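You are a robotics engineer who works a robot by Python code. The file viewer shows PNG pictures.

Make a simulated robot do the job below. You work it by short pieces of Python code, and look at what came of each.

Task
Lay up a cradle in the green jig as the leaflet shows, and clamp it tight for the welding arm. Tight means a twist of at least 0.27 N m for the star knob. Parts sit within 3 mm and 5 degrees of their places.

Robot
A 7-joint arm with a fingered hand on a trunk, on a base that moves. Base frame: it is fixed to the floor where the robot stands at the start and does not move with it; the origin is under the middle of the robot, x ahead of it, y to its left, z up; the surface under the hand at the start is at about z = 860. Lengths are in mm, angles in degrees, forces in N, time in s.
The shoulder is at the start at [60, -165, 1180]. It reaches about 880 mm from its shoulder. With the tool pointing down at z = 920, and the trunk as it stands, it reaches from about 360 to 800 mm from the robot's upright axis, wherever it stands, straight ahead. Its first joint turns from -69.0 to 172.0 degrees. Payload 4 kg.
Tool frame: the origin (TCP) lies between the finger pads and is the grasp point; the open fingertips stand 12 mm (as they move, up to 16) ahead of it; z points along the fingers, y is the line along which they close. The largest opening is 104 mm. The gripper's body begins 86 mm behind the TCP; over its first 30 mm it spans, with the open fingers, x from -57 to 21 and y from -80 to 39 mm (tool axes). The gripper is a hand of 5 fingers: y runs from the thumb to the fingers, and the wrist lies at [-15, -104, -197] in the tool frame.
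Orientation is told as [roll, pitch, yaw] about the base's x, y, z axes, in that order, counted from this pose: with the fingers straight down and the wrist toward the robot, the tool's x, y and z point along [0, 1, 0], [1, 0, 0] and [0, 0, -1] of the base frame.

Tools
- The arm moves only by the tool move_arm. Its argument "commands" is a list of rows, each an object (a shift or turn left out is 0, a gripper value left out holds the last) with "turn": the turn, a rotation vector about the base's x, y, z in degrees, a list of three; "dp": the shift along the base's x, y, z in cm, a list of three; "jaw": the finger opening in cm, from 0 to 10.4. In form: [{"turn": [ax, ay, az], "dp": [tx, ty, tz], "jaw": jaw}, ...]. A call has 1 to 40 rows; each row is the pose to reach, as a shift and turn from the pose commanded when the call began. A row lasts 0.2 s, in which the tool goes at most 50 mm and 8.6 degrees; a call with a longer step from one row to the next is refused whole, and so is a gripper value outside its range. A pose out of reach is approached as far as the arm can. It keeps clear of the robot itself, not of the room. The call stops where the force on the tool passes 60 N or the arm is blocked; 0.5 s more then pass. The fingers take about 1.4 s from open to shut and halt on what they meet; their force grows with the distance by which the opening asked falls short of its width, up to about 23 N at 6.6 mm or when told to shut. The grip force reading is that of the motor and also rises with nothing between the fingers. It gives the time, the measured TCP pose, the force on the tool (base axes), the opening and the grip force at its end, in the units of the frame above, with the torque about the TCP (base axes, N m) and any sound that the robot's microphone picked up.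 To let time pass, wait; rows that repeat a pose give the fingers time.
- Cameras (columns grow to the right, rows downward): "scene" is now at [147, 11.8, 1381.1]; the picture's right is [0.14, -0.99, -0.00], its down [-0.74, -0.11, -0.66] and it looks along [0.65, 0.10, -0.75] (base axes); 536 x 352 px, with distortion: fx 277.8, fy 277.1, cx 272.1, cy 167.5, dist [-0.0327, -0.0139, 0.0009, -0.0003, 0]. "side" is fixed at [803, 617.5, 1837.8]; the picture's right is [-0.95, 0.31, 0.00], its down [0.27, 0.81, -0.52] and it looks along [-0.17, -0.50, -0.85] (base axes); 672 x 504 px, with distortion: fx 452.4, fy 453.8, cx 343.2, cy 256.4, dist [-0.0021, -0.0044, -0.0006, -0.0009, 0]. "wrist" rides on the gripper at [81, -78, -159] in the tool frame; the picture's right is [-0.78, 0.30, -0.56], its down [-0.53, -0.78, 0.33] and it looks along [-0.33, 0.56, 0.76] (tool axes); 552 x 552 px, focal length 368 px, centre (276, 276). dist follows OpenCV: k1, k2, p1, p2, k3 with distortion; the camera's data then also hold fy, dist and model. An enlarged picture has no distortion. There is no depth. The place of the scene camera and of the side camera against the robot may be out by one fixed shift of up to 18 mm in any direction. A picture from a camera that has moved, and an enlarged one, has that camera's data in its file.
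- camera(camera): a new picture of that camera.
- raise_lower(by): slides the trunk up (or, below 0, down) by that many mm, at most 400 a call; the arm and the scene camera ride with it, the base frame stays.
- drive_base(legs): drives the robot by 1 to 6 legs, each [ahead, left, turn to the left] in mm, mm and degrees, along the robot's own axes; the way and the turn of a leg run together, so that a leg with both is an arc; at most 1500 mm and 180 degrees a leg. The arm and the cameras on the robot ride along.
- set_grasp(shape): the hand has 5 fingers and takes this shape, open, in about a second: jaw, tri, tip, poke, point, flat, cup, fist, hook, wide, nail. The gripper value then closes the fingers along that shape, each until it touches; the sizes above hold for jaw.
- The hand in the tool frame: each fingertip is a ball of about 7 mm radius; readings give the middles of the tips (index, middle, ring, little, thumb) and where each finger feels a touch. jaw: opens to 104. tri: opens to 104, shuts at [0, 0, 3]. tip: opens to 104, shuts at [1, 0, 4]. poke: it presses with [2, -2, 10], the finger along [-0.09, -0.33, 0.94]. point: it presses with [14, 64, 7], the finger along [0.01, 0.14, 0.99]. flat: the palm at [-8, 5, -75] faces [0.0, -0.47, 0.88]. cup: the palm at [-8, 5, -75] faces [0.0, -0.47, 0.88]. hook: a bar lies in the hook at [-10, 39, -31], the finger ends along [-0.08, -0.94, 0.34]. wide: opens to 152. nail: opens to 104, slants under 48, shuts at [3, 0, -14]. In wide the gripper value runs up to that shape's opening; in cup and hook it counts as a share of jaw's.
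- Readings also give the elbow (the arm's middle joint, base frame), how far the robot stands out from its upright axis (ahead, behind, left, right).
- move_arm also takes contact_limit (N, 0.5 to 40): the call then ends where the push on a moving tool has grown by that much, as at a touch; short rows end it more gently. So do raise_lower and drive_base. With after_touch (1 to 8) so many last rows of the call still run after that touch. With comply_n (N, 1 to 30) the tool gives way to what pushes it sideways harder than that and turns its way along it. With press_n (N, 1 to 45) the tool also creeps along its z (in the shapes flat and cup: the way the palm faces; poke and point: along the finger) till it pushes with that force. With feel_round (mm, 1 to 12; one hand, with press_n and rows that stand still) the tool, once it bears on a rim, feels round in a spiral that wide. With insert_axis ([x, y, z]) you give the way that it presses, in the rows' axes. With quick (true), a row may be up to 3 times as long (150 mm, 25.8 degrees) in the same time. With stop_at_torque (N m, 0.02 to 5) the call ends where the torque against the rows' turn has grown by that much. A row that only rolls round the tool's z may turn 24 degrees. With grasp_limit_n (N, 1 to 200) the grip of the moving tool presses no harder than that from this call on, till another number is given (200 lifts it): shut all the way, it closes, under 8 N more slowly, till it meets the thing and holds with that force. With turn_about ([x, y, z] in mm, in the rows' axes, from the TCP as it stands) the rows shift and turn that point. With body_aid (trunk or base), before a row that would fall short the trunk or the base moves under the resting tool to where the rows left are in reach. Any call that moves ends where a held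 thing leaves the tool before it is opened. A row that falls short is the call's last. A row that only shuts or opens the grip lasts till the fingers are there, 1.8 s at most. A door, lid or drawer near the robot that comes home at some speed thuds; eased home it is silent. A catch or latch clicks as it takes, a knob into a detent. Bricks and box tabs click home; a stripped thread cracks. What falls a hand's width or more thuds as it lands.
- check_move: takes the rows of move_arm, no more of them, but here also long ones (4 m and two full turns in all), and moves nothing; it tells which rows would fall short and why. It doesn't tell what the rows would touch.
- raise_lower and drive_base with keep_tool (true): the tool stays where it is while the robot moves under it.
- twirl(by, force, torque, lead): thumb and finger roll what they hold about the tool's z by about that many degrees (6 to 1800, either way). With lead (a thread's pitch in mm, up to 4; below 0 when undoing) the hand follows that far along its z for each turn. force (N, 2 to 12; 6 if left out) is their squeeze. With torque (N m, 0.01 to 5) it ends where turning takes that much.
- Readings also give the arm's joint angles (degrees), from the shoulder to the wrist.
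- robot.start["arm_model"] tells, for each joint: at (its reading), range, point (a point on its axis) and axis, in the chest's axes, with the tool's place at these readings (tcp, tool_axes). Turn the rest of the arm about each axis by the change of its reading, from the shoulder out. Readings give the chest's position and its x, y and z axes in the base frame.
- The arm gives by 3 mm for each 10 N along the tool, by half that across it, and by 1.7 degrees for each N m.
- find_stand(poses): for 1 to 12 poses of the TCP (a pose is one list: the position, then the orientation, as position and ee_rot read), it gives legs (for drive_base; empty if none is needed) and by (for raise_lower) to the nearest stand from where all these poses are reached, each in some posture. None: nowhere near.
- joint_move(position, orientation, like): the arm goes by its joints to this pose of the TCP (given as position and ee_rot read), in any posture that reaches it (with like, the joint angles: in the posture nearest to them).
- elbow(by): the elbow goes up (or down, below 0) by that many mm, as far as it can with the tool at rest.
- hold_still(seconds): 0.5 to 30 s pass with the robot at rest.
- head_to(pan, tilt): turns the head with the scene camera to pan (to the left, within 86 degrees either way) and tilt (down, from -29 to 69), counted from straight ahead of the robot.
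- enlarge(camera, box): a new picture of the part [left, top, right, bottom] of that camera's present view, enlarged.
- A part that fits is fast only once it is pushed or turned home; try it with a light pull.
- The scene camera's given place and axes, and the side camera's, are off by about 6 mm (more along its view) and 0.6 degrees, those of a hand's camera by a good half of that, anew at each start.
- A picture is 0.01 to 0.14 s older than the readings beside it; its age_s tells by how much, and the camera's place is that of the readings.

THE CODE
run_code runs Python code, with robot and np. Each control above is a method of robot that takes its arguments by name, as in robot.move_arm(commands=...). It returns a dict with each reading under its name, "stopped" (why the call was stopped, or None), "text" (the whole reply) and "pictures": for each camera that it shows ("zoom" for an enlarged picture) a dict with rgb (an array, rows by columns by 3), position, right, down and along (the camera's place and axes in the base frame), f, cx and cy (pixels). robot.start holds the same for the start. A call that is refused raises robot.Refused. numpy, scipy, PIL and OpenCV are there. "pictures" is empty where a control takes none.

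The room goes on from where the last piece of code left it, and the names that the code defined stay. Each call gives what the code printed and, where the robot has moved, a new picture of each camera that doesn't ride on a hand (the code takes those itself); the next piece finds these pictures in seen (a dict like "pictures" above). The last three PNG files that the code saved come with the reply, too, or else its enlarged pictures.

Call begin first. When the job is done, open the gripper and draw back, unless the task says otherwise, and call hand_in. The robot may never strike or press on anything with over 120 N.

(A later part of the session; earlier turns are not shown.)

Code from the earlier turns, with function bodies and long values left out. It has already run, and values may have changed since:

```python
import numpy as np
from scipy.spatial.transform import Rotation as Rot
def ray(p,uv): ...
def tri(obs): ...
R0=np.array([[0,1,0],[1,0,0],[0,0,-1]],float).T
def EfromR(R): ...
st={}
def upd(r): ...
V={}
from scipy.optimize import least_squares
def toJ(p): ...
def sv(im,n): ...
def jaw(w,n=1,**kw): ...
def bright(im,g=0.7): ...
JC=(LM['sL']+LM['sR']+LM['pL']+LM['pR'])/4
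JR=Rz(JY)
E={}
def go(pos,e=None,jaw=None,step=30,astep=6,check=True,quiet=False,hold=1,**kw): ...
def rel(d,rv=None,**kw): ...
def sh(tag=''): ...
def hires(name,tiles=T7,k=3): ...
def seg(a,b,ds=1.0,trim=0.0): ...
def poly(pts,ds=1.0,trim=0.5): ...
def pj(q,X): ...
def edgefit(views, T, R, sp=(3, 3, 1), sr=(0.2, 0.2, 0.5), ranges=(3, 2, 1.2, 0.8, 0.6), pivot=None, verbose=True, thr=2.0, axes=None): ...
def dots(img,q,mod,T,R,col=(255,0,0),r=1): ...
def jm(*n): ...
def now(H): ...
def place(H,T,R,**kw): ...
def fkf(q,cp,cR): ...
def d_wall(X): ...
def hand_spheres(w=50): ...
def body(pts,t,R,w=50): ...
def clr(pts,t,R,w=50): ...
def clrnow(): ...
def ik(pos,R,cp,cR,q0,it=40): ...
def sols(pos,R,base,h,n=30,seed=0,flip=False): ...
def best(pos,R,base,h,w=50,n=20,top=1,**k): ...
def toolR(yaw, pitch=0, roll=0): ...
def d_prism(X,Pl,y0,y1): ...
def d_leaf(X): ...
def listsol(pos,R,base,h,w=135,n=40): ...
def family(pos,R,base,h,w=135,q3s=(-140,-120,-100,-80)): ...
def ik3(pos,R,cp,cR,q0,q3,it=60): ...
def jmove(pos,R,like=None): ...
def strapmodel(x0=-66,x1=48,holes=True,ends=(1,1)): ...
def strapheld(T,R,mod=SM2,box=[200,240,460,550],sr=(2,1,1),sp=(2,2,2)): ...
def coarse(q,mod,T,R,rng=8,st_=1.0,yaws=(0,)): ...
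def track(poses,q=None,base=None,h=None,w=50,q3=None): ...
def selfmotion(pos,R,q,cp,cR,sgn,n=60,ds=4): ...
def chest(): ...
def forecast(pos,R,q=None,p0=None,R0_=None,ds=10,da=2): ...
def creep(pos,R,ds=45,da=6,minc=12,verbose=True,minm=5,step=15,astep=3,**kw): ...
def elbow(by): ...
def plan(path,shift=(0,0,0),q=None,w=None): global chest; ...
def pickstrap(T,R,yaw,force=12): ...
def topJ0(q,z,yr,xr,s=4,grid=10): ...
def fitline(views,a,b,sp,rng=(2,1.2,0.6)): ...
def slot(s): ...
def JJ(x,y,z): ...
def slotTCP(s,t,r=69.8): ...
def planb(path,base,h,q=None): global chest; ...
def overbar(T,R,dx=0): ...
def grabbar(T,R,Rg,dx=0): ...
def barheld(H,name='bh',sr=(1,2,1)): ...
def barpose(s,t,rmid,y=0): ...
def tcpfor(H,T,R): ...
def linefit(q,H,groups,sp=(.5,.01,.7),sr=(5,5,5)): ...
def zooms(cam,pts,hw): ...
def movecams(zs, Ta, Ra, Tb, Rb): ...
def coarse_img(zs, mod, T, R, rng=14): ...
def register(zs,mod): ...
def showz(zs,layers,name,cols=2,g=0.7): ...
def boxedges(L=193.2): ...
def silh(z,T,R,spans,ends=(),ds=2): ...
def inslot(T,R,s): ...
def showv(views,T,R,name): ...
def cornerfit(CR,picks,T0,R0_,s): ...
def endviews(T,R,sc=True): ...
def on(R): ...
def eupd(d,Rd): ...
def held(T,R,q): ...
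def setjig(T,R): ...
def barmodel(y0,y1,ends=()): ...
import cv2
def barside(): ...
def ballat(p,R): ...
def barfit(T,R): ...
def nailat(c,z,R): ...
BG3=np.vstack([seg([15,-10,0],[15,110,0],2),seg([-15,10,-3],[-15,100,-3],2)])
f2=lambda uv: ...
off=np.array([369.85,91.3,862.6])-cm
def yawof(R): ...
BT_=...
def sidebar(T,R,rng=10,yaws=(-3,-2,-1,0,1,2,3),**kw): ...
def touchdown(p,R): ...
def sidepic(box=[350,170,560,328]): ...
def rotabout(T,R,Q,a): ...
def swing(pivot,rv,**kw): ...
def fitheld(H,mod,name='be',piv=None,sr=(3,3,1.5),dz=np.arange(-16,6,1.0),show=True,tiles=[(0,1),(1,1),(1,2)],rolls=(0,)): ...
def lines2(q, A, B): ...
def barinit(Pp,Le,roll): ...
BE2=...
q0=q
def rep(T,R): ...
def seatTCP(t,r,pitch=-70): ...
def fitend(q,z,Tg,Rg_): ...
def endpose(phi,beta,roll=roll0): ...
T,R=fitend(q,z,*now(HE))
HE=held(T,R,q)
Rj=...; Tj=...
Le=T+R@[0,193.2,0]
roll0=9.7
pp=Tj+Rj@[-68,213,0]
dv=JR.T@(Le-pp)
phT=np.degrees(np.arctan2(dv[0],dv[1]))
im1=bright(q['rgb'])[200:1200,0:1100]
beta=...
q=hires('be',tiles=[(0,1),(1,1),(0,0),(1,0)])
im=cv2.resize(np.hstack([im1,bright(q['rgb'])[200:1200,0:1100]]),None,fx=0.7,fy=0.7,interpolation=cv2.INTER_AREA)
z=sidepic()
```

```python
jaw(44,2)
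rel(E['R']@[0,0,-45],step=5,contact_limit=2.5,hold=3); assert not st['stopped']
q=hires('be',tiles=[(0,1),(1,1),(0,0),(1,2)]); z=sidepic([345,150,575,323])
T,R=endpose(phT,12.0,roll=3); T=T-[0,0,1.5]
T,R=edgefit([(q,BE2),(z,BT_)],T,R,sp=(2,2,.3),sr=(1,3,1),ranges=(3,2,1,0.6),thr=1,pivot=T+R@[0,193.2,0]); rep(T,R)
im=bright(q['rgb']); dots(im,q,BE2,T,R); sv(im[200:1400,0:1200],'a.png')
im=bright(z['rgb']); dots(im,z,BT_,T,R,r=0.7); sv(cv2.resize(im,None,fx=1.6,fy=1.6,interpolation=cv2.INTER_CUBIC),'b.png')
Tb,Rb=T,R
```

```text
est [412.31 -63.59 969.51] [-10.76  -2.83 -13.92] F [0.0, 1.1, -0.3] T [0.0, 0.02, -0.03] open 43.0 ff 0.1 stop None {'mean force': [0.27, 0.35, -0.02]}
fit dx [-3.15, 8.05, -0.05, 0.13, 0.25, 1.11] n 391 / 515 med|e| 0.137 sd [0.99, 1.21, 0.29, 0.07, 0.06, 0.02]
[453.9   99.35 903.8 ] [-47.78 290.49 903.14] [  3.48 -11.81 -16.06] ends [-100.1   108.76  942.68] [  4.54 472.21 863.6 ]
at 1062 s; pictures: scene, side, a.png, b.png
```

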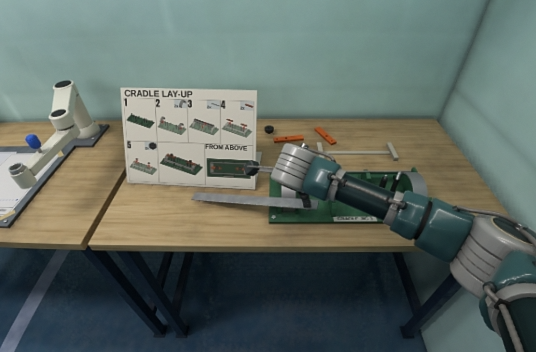

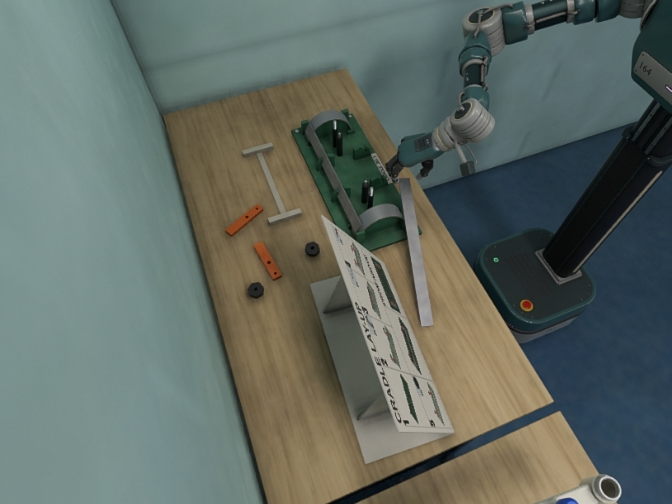

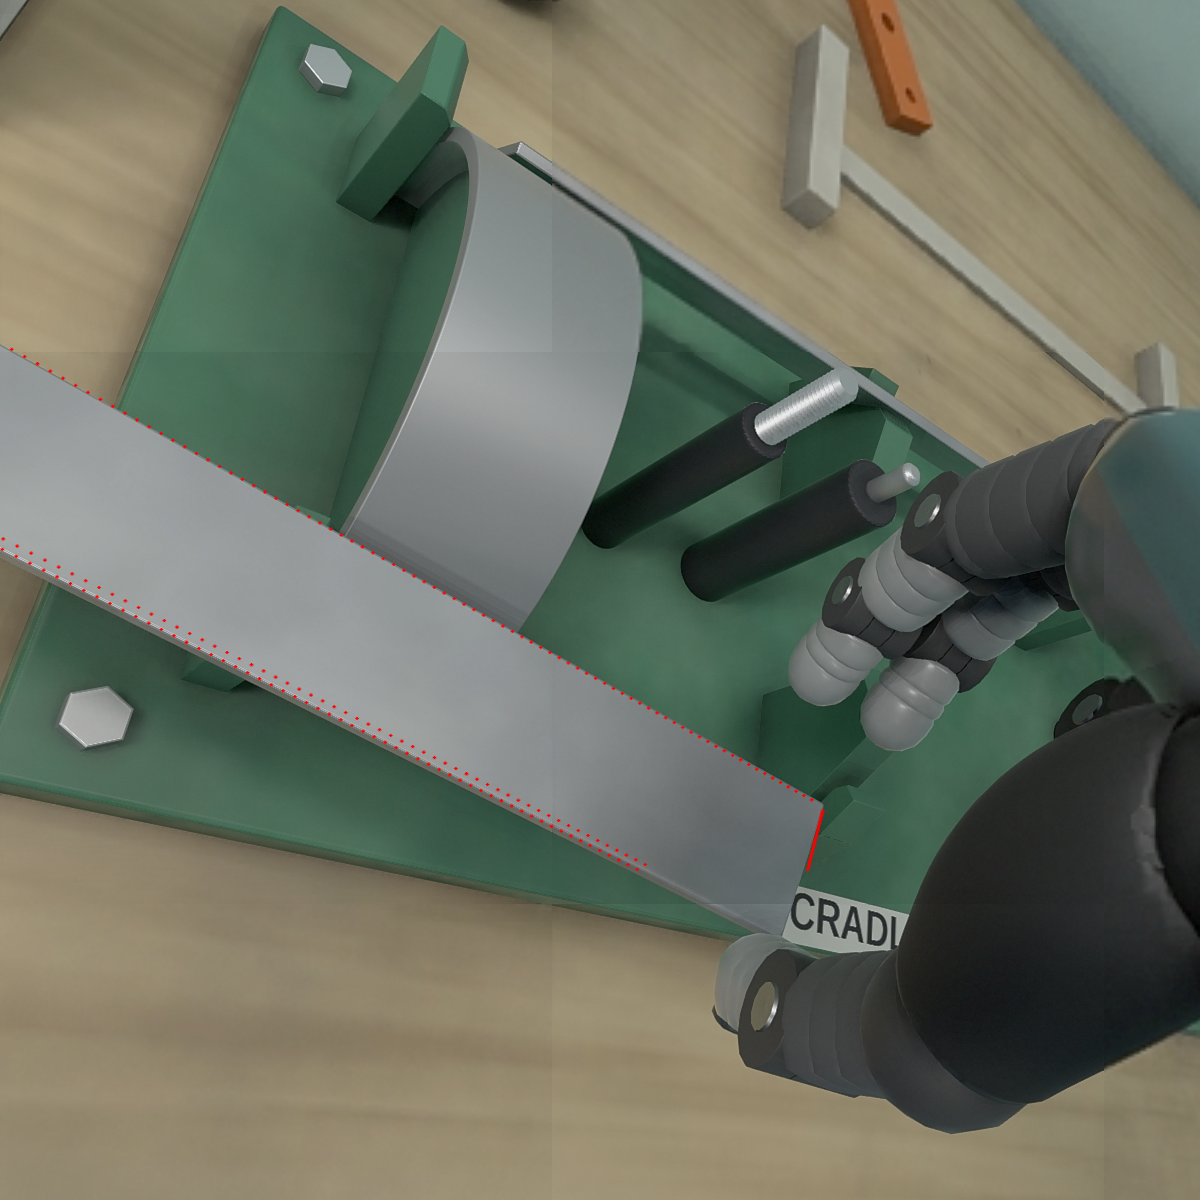

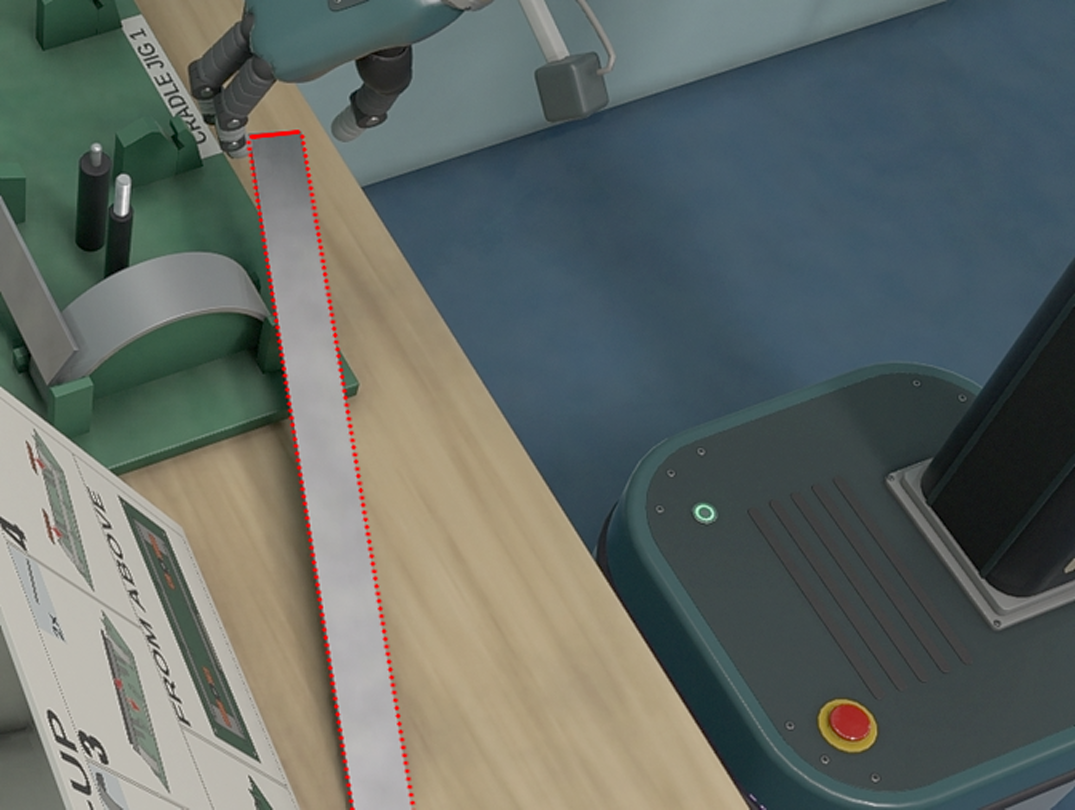

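```python
Rg=Rb@Rot.from_euler('y',-11,degrees=True).as_matrix()@R0; print(EfromR(Rg))
def gpos(T,Rg,zz,y=1.2): return T-Rg@[0,y,zz]
plan([(gpos(Tb,Rg,70),Rg),(gpos(Tb,Rg,-15),Rg)])
rel([0,0,15],quiet=True)
ok=creep(gpos(Tb,Rg,75),Rg,verbose=False,contact_limit=3,ds=60); assert ok
go(gpos(Tb,Rg,32),Rg,step=8,contact_limit=2.5,hold=3); assert not st['stopped']
q=hires('be',tiles=[(0,1),(1,1),(0,0),(1,2),(2,2)])
BC2=np.vstack([seg([15,-15,0],[15,120,0],2),seg([-15,-5,-3.3],[-15,100,-3.3],2),seg([-15,-190,-3.3],[-15,-110,-3.3],2),seg([15,-190,0],[15,-140,0],2),seg([-14,-193.2,0],[14,-193.2,0],.5)])
T,R=edgefit([(q,BC2)],Tb,Rb,sp=(1.5,2,1),sr=(.3,1,.5),ranges=(3,2,1,0.6),thr=1); rep(T,R)
im=bright(q['rgb']); dots(im,q,BC2,T,R); sv(im,'a.png')
```

```text
[-11.94  -7.36 -11.17]
   [447. 115. 972.] [ 69.  -2. -80.  59.  21. -87.  73.] (21, 2) clr 88 elbow z 1163
   [454.  96. 889.] [ 63.  -3. -83.  50.  17. -76.  76.] (20, 2) clr 42 elbow z 1141
[446.66 116.41 977.49] [ 70.  -2. -81.  60.  22. -88.  74.] [165.1, -109.7, 1178.6] ((94, 'hand2'), (440, 'hand2')) [-0.9, -0.2, -0.8] 
 est [449.91 107.02 935.15] [-11.99  -7.39 -11.25] F [-0.1, -0.7, 0.4] T [0.06, 0.01, 0.01] open 43.0 ff 0.1 stop None {'mean force': [0.06, -0.03, 0.1]}
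fit dx [-1.78, 3.46, 1.26, 0.01, -4.24, 0.39] n 204 / 240 med|e| 0.036 sd [0.39, 1.17, 0.61, 0.16, 0.49, 0.09]
[453.05 103.3  904.43] [-48.4  294.48 903.77] [ -0.68 -11.79 -15.66] ends [-99.46 112.38 943.26] [  2.66 476.58 864.28]
at 1075 s; pictures: scene, side, a.png
```

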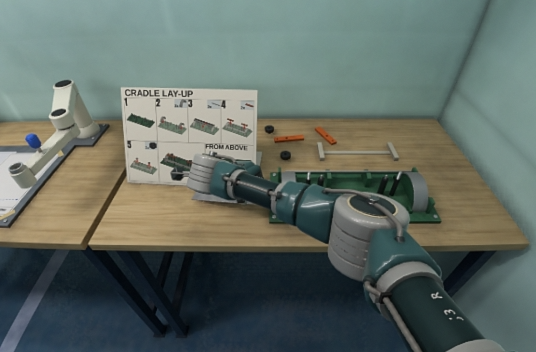

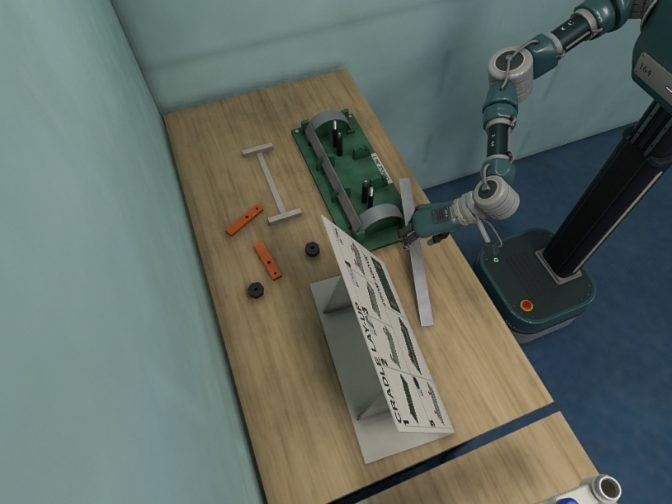

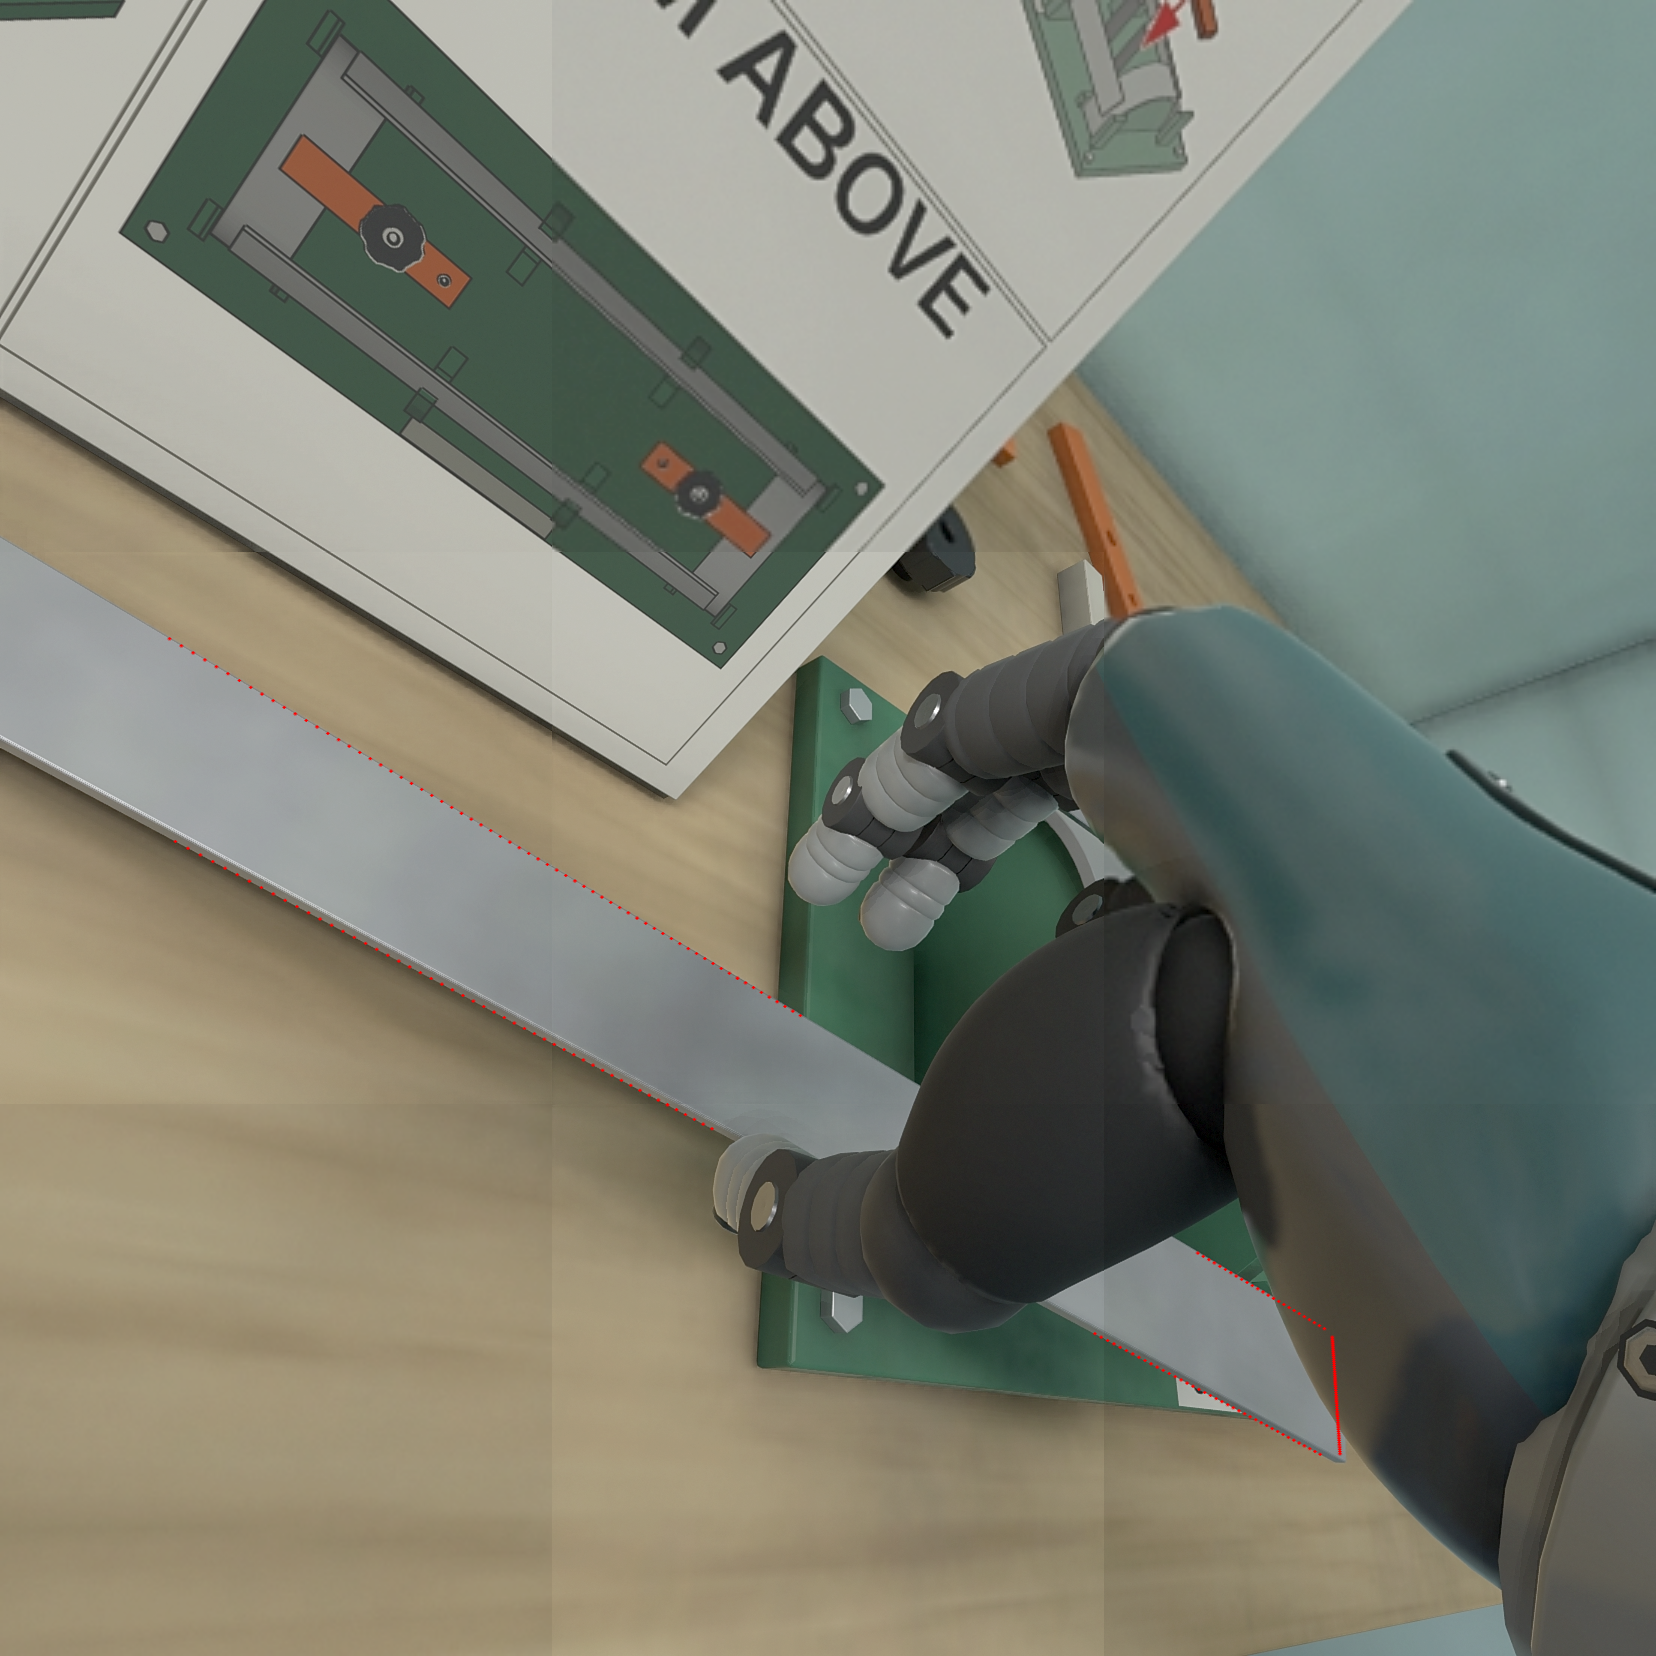

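```python
o,v=ray(q,(1345,1458)); nb=R[:,2]; X=o+v*((T-o)@nb)/(v@nb); cb=R.T@(X-T); print(cb)
Tb=T+R@[0,cb[1]+193.2,0]; Rb=R
Rg=Rb@Rot.from_euler('y',-10,degrees=True).as_matrix()@R0; print(EfromR(Rg))
go(gpos(Tb,Rg,20),Rg,step=4,astep=1.5,contact_limit=2.5); assert not st['stopped']
go(gpos(Tb,Rg,-14.5),Rg,step=3,contact_limit=2,hold=3); assert not st['stopped']
q=hires('be',tiles=[(0,1),(1,1),(1,2)])
T,R=edgefit([(q,BG3)],Tb,Rb,sp=(1.5,.01,1),sr=(.3,1,.3),ranges=(2,1,0.6),thr=1); H=held(T,R,q); print(H[0],Rot.from_matrix(H[1]).as_euler('xyz',degrees=True))
im=bright(q['rgb']); dots(im,q,BG3,T,R); sv(im[400:1400,0:1200],'a.png')
z=sidepic([330,168,550,333]); sv(bright(cv2.resize(z['rgb'],None,fx=2,fy=2,interpolation=cv2.INTER_CUBIC)),'b.png'); print(st['fingertips'])
```

```text
[ -14.4  -195.34   -0.  ]
[-12.03 -10.45 -10.11]
 est [448.32 106.09 923.39] [-11.95 -10.41  -9.98] F [-0.2, 0.2, 0.0] T [-0.02, 0.01, 0.02] open 43.0 ff 0.1 stop None 
 est [452.85  98.25 890.62] [-12.11 -10.47 -10.18] F [0.1, -0.2, 0.4] T [-0.03, 0.0, 0.02] open 43.0 ff 0.0 stop None {'mean force': [0.09, 0.3, 0.15]}
fit dx [-0.94, 0.0, 0.62, -0.01, -1.36, -0.02] n 105 / 105 med|e| 0.035 sd [0.6, 0.01, 0.76, 0.22, 0.56, 0.18]
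[ -0.13   1.01 -15.22] [-179.92   -8.64   89.94]
[[9.0, 28.9, 4.2], [-8.2, 28.2, 3.6], [-25.1, -6.2, -54.8], [-35.6, -7.5, -62.1], [0.1, -30.1, 2.9]]
at 1079 s; pictures: scene, side, a.png, b.png
```

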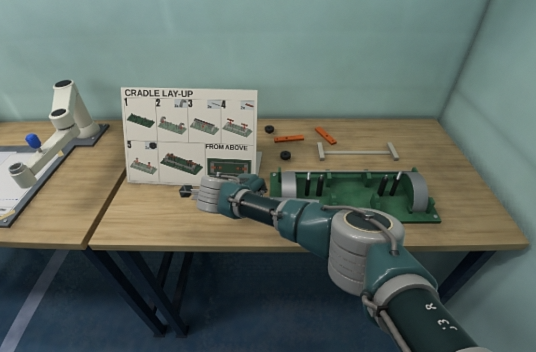

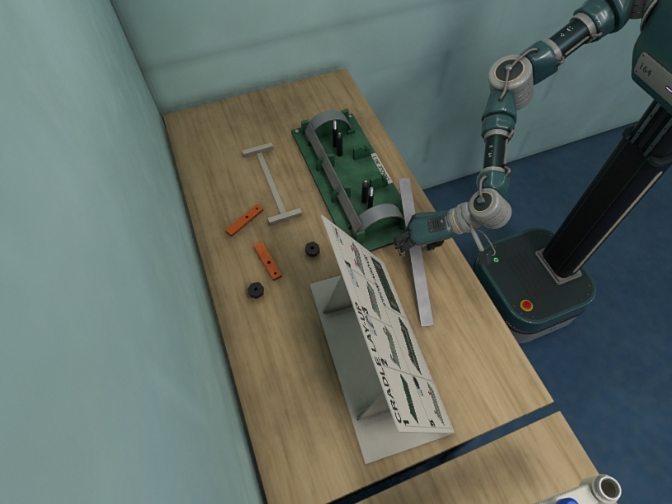

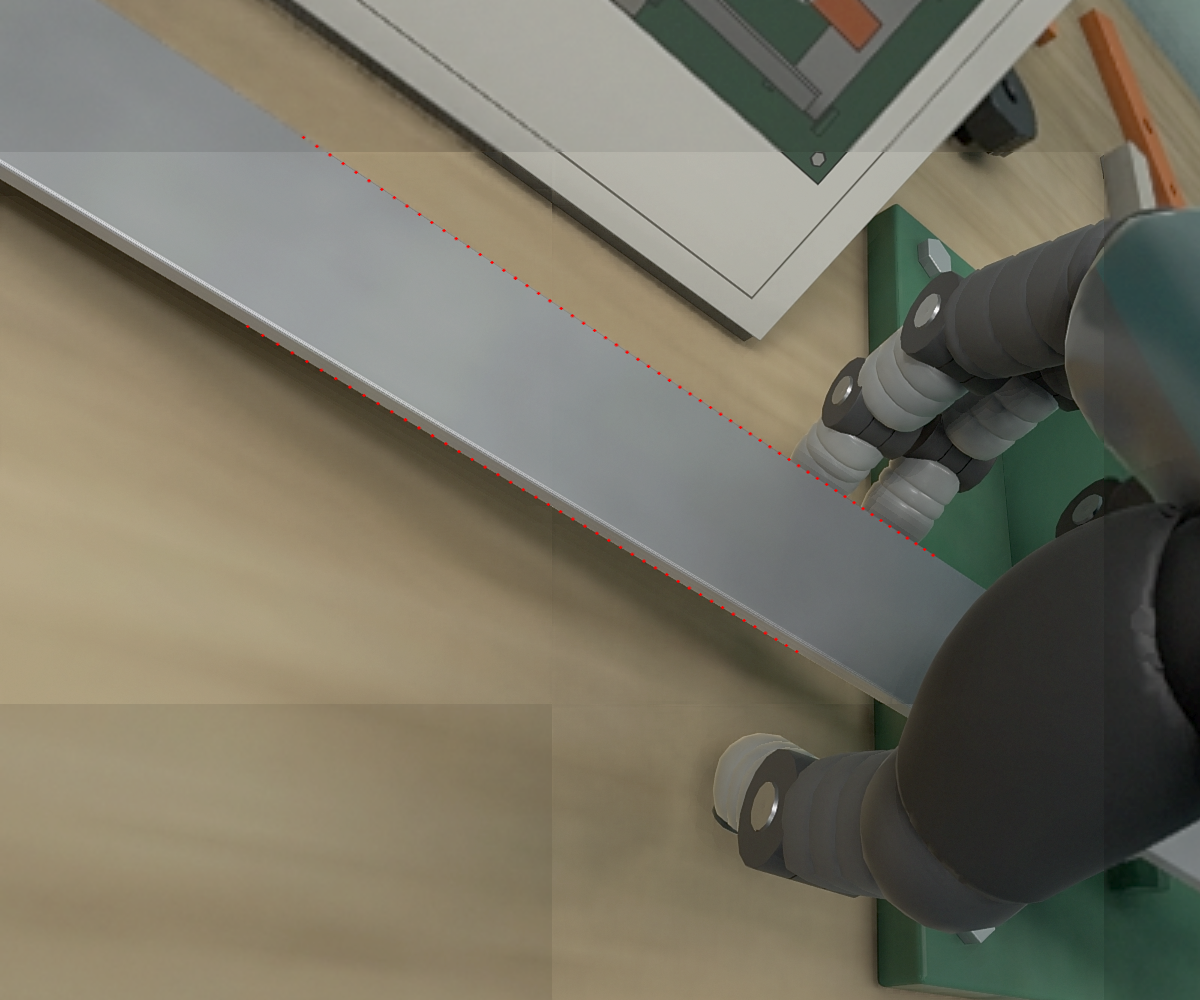

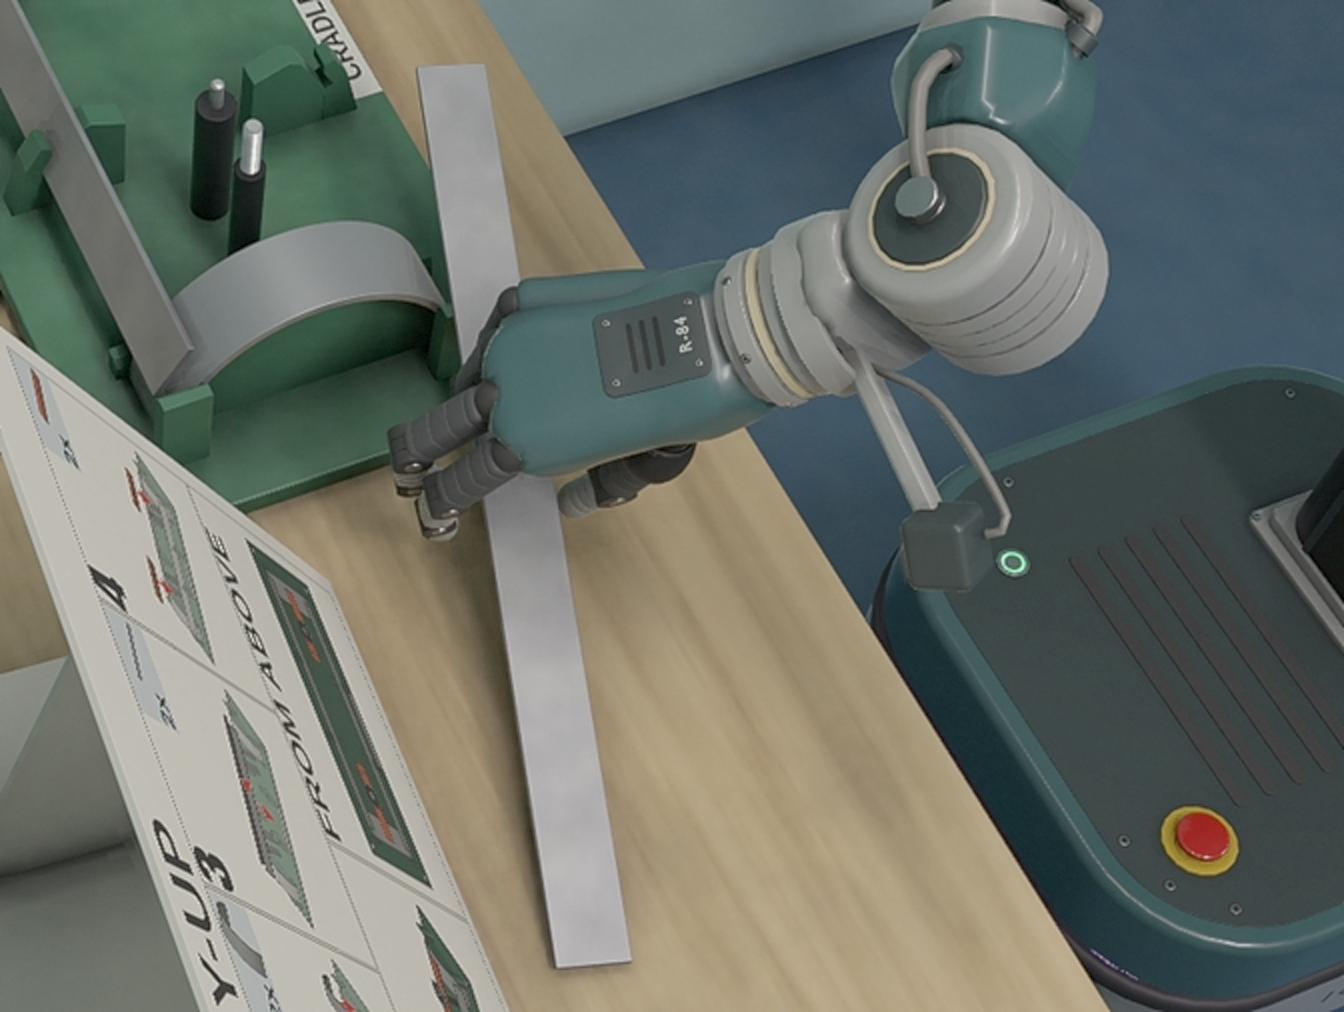

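```python
cor=[T+R@[x,y,0] for y in (-193.2,193.2) for x in (15,-15)]
print(pj(z,np.array(cor))[0]*2+0.5)
tp=np.array([E['p']+E['R']@np.array(st['fingertips'][i]) for i in (0,1,4)]); print(pj(z,tp)[0]*2+0.5)
z6=sidepic([385,222,455,275]); im=bright(z6['rgb']); im=cv2.resize(im,None,fx=2,fy=2,interpolation=cv2.INTER_CUBIC)
for p,r_ in zip(tp,(6.8,6.8,8.2)):
    uv,d=pj(z6,p[None]); cv2.circle(im,tuple(np.round(uv[0]*2+.5).astype(int)),int(2*r_*z6['f']/d[0]),(255,0,0),1,cv2.LINE_AA)
sv(im,'a.png')
```

```text
[[419.72  69.62]
 [488.96  65.26]
 [566.66 969.1 ]
 [644.12 961.92]]
[[447.47 530.08]
 [443.42 489.94]
 [581.   505.38]]
at 1079 s; pictures: a.png
```

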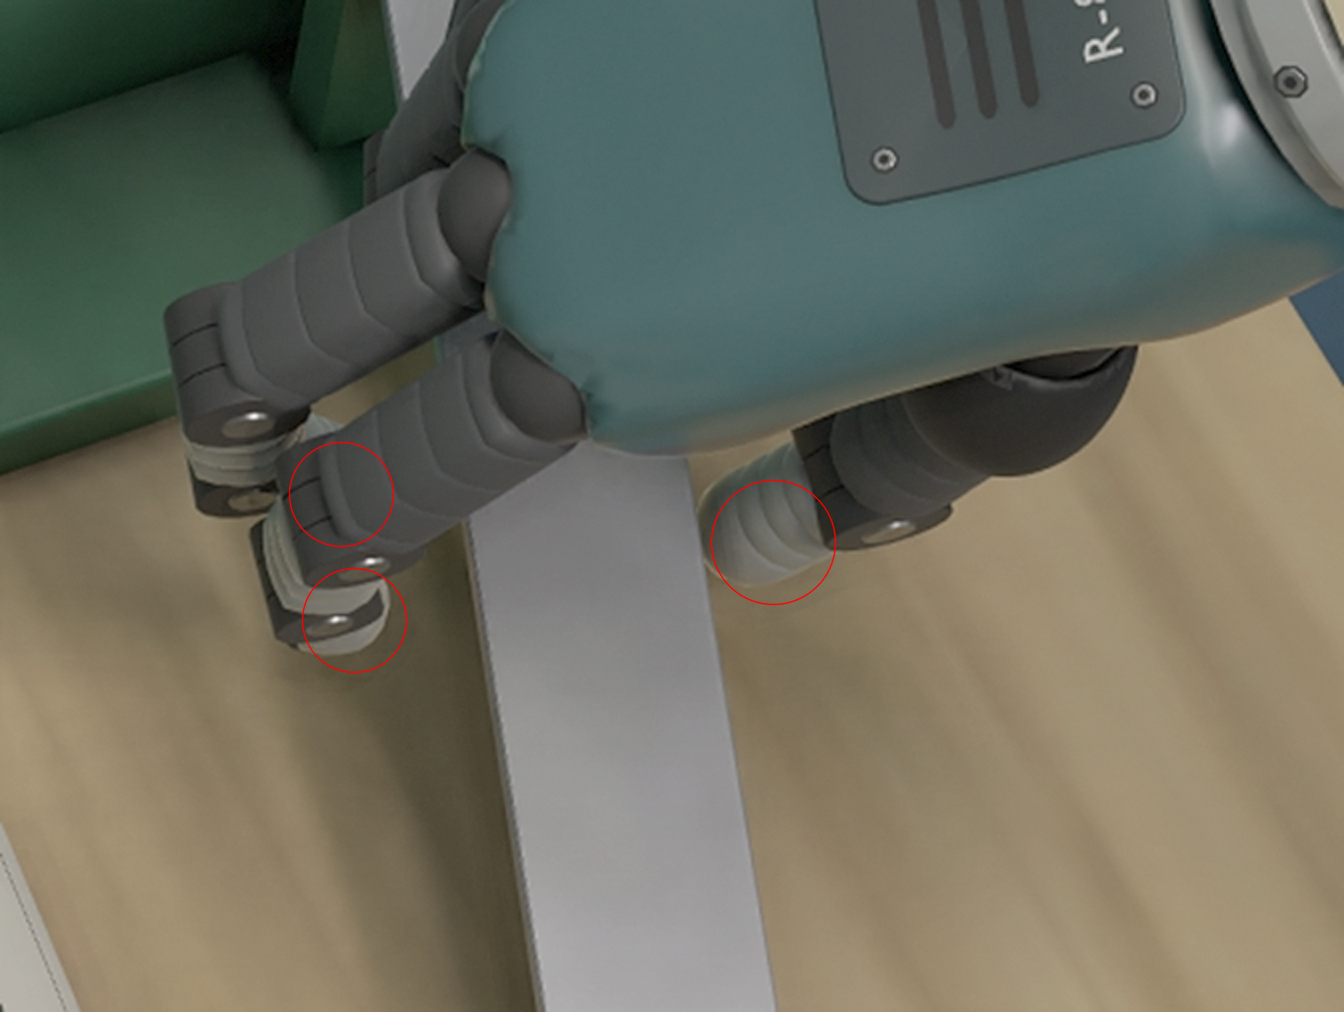

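```python
rel(E['R']@[1.3,-0.8,-0.5],hold=1,quiet=True)
for w in (28,18,12,3):
    jaw(w,2,grasp_limit_n=14); sh()
print(st['fingertips'])
rel([0,0,8],step=2,hold=3); upd(robot.hold_still(seconds=2)); sh(); print(st['fingertips'])
BH=np.vstack([seg([15,12,0],[15,110,0],2),seg([-15,15,0],[-15,100,0],2),seg([-15,15,-3.3],[-15,100,-3.3],2)])
def heldfit(H,show='a.png',sr=(1,3,1)):
    q=hires('bh',tiles=[(0,1),(1,1)])
    T,R=edgefit([(q,BH)],*now(H),sp=(1.5,.01,1),sr=sr,ranges=(2,1.2,0.6),thr=1,verbose=False); H=held(T,R,q)
    print('in tool',H[0],Rot.from_matrix(H[1]).as_euler('xyz',degrees=True))
    if show: im=bright(q['rgb']); dots(im,q,BH,T,R); sv(im[400:1400,0:1200],show)
    return H
HB=(np.array([0,2.6,-16.8]),Rot.from_euler('xyz',[180,-12.2,90],degrees=True).as_matrix())
HB=heldfit(HB)
z=sidepic([330,168,550,333]); sv(bright(cv2.resize(z['rgb'],None,fx=1.6,fy=1.6,interpolation=cv2.INTER_CUBIC)),'b.png')
```

```text
est [452.37  99.56 890.62] [-12.16 -10.44 -10.2 ] F [0.3, 0.8, 0.6] T [-0.02, 0.0, 0.0] open 26.9 ff 0.0 stop None {'mean force': [-0.02, -0.09, 0.11]}
 est [452.37  99.56 890.62] [-12.16 -10.44 -10.2 ] F [0.1, -0.4, -0.1] T [0.02, 0.0, -0.02] open 14.7 ff 1.8 stop None {'mean force': [0.13, -0.13, -0.17], 'touch': [[8.9, 17.1, -9.3], None, None, None, [0.0, -12.9, -13.4]]}
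 est [452.37  99.56 890.62] [-12.16 -10.44 -10.2 ] F [-0.2, -0.3, -0.6] T [0.01, -0.03, 0.0] open 13.2 ff 5.7 stop None {'mean force': [-0.06, -0.05, 0.05], 'touch': [[10.0, 14.5, -9.1], [-8.6, 16.4, -9.2], None, None, [1.2, -12.9, -17.4]]}
 est [452.37  99.56 890.62] [-12.16 -10.44 -10.2 ] F [0.4, 0.3, -0.1] T [-0.01, -0.03, 0.01] open 11.4 ff 13.9 stop None {'mean force': [0.11, 0.19, 0.44], 'touch': [[10.0, 16.6, -11.7], [-9.3, 17.0, -9.0], None, None, [1.1, -12.6, -18.0]]}
[[8.4, 11.6, 5.0], [-9.6, 6.8, 1.2], [-25.1, -5.5, -65.0], [-37.0, -6.7, -69.6], [0.0, -7.4, 1.9]]
 est [452.52  99.23 898.38] [-12.18 -10.4  -10.25] F [0.0, -0.1, -2.9] T [-0.02, -0.03, -0.03] open 3.3 ff 4.6 stop None {'mean force': [0.06, 0.07, -2.87], 'touch': [[7.2, 3.1, -2.6], [-8.1, 3.6, -2.8], None, None, [1.6, -9.2, -28.4]]}
 est [452.52  99.23 898.38] [-12.18 -10.4  -10.25] F [0.8, -0.8, -0.6] T [0.01, -0.05, 0.0] open 0.0 ff 1.0 stop None {'mean force': [-0.08, 0.08, -0.98], 'touch': [[8.7, 3.2, -4.8], None, None, None, [2.3, -11.1, -29.3]]}
[[8.6, 6.3, 4.0], [-8.9, 6.6, 3.7], [-25.6, -6.1, -59.2], [-36.7, -7.7, -65.6], [-0.6, -7.7, 2.8]]
in tool [  0.     2.42 -17.02] [179.96 -12.58  89.94]
at 1088 s; pictures: scene, side, a.png, b.png
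```

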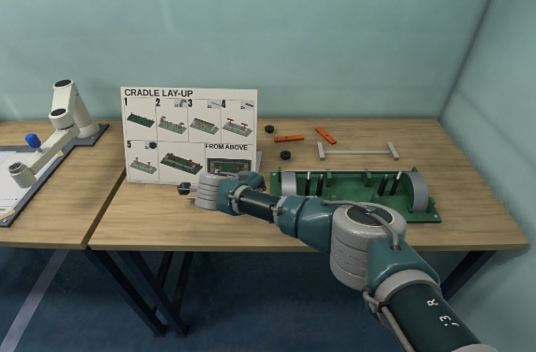

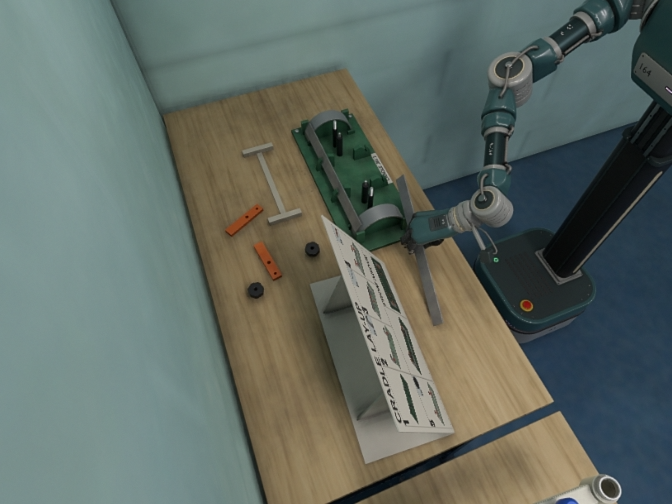

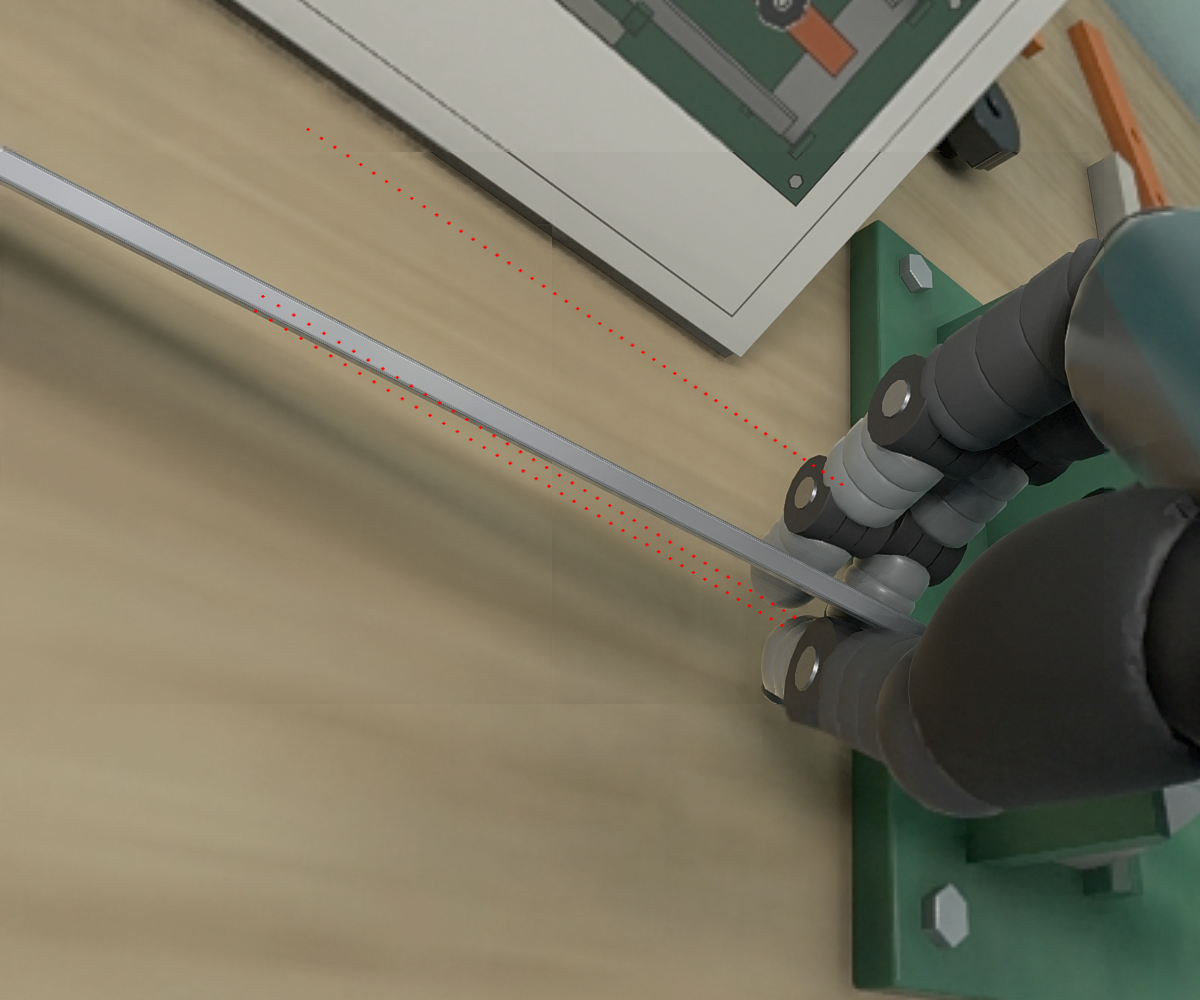

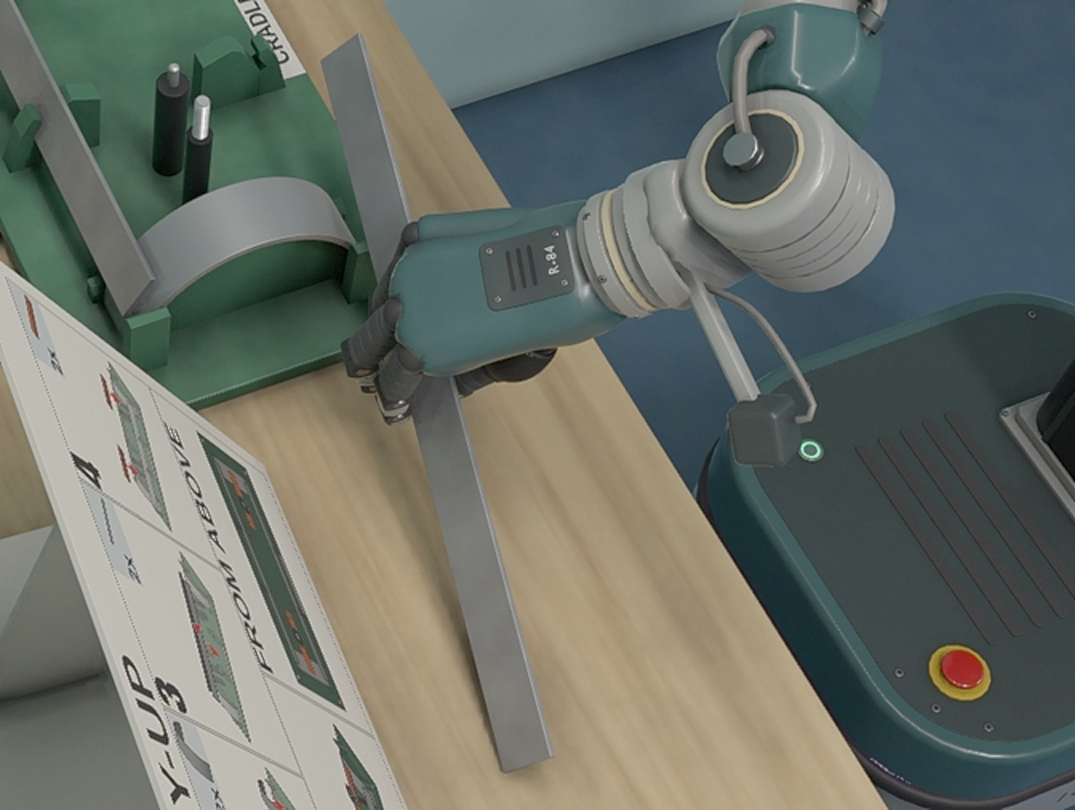

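```python
off=off+np.array([-1.5,2.8,0])
q=V['bh']; z=sidepic([330,168,550,333])
HB=(np.array([0,-3,-17.]),Rot.from_euler('xyz',[180,-60,90],degrees=True).as_matrix())
T,R=now(HB)
# corners of the top face in the side picture (1.6x px): far(lower) right, near(upper) right, far left, near left
cs=[(321,58),(359,34),(502,772),(548,757)]; cm_=np.array([[15,-193.2,0],[-15,-193.2,0],[15,193.2,0],[-15,193.2,0]])
wl=[(0,549),(880,1005)]
def res(x):
    Tn=T+x[:3]; Rn=Rot.from_rotvec(x[3:],degrees=True).as_matrix()@R
    r=((pj(z,Tn+cm_@Rn.T)[0]*1.6+.3)-np.array(cs)).ravel()/2
    uv=pj(q,Tn+np.array([[-15,20,0],[-15,100,0]])@Rn.T)[0]; d=np.subtract(wl[1],wl[0]); n=np.array([-d[1],d[0]])/np.linalg.norm(d)
    return np.r_[r,(uv-wl[0])@n/6,x[:3]/5,x[3:]/15]
s=least_squares(res,np.zeros(6)); print(s.x,s.fun)
T=T+s.x[:3]; R=Rot.from_rotvec(s.x[3:],degrees=True).as_matrix()@R; rep(T,R)
H=held(T,R,q); print(H[0],Rot.from_matrix(H[1]).as_euler('yxz',degrees=True),H[1])
for y in (193.2,0,-70,-80,-95,-120): print(y,toJ(T+R@[15,y,-3.3]))
im=bright(z['rgb']); dots(im,z,BT_,T,R,r=0.7); sv(cv2.resize(im,None,fx=1.6,fy=1.6,interpolation=cv2.INTER_CUBIC),'b.png')
zz=robot.enlarge(camera='side',box=[370,190,440,243])['pictures']['zoom']; sv(bright(cv2.resize(zz['rgb'],None,fx=1.5,fy=1.5)),'a.png')
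```

```text
[ 1.42  2.73 -0.08  0.51  6.92  3.59] [-0.02  0.96  0.06 -1.05 -0.19  0.29  0.08 -0.28 -0.03  0.11  0.28  0.55
 -0.02  0.03  0.46  0.24]
[448.73 106.55 914.1 ] [-52.53 297.97 913.44] [ 56.43 -12.63 -10.72] ends [-87.59 112.74 955.69] [-17.47 483.21 871.19]
[  2.93  -2.11 -17.38] [-114.03   -0.2   -95.03] [[ 0.04  1.    0.08]
 [ 0.41 -0.09  0.91]
 [ 0.91 -0.   -0.41]]
193.2 [-12.6  479.1  857.22]
0 [-47.66 293.86 899.47]
-70 [-60.37 226.75 914.77]
-80 [-62.18 217.16 916.96]
-95 [-64.9  202.78 920.24]
-120 [-69.44 178.81 925.71]
at 1088 s; pictures: b.png, a.png
```

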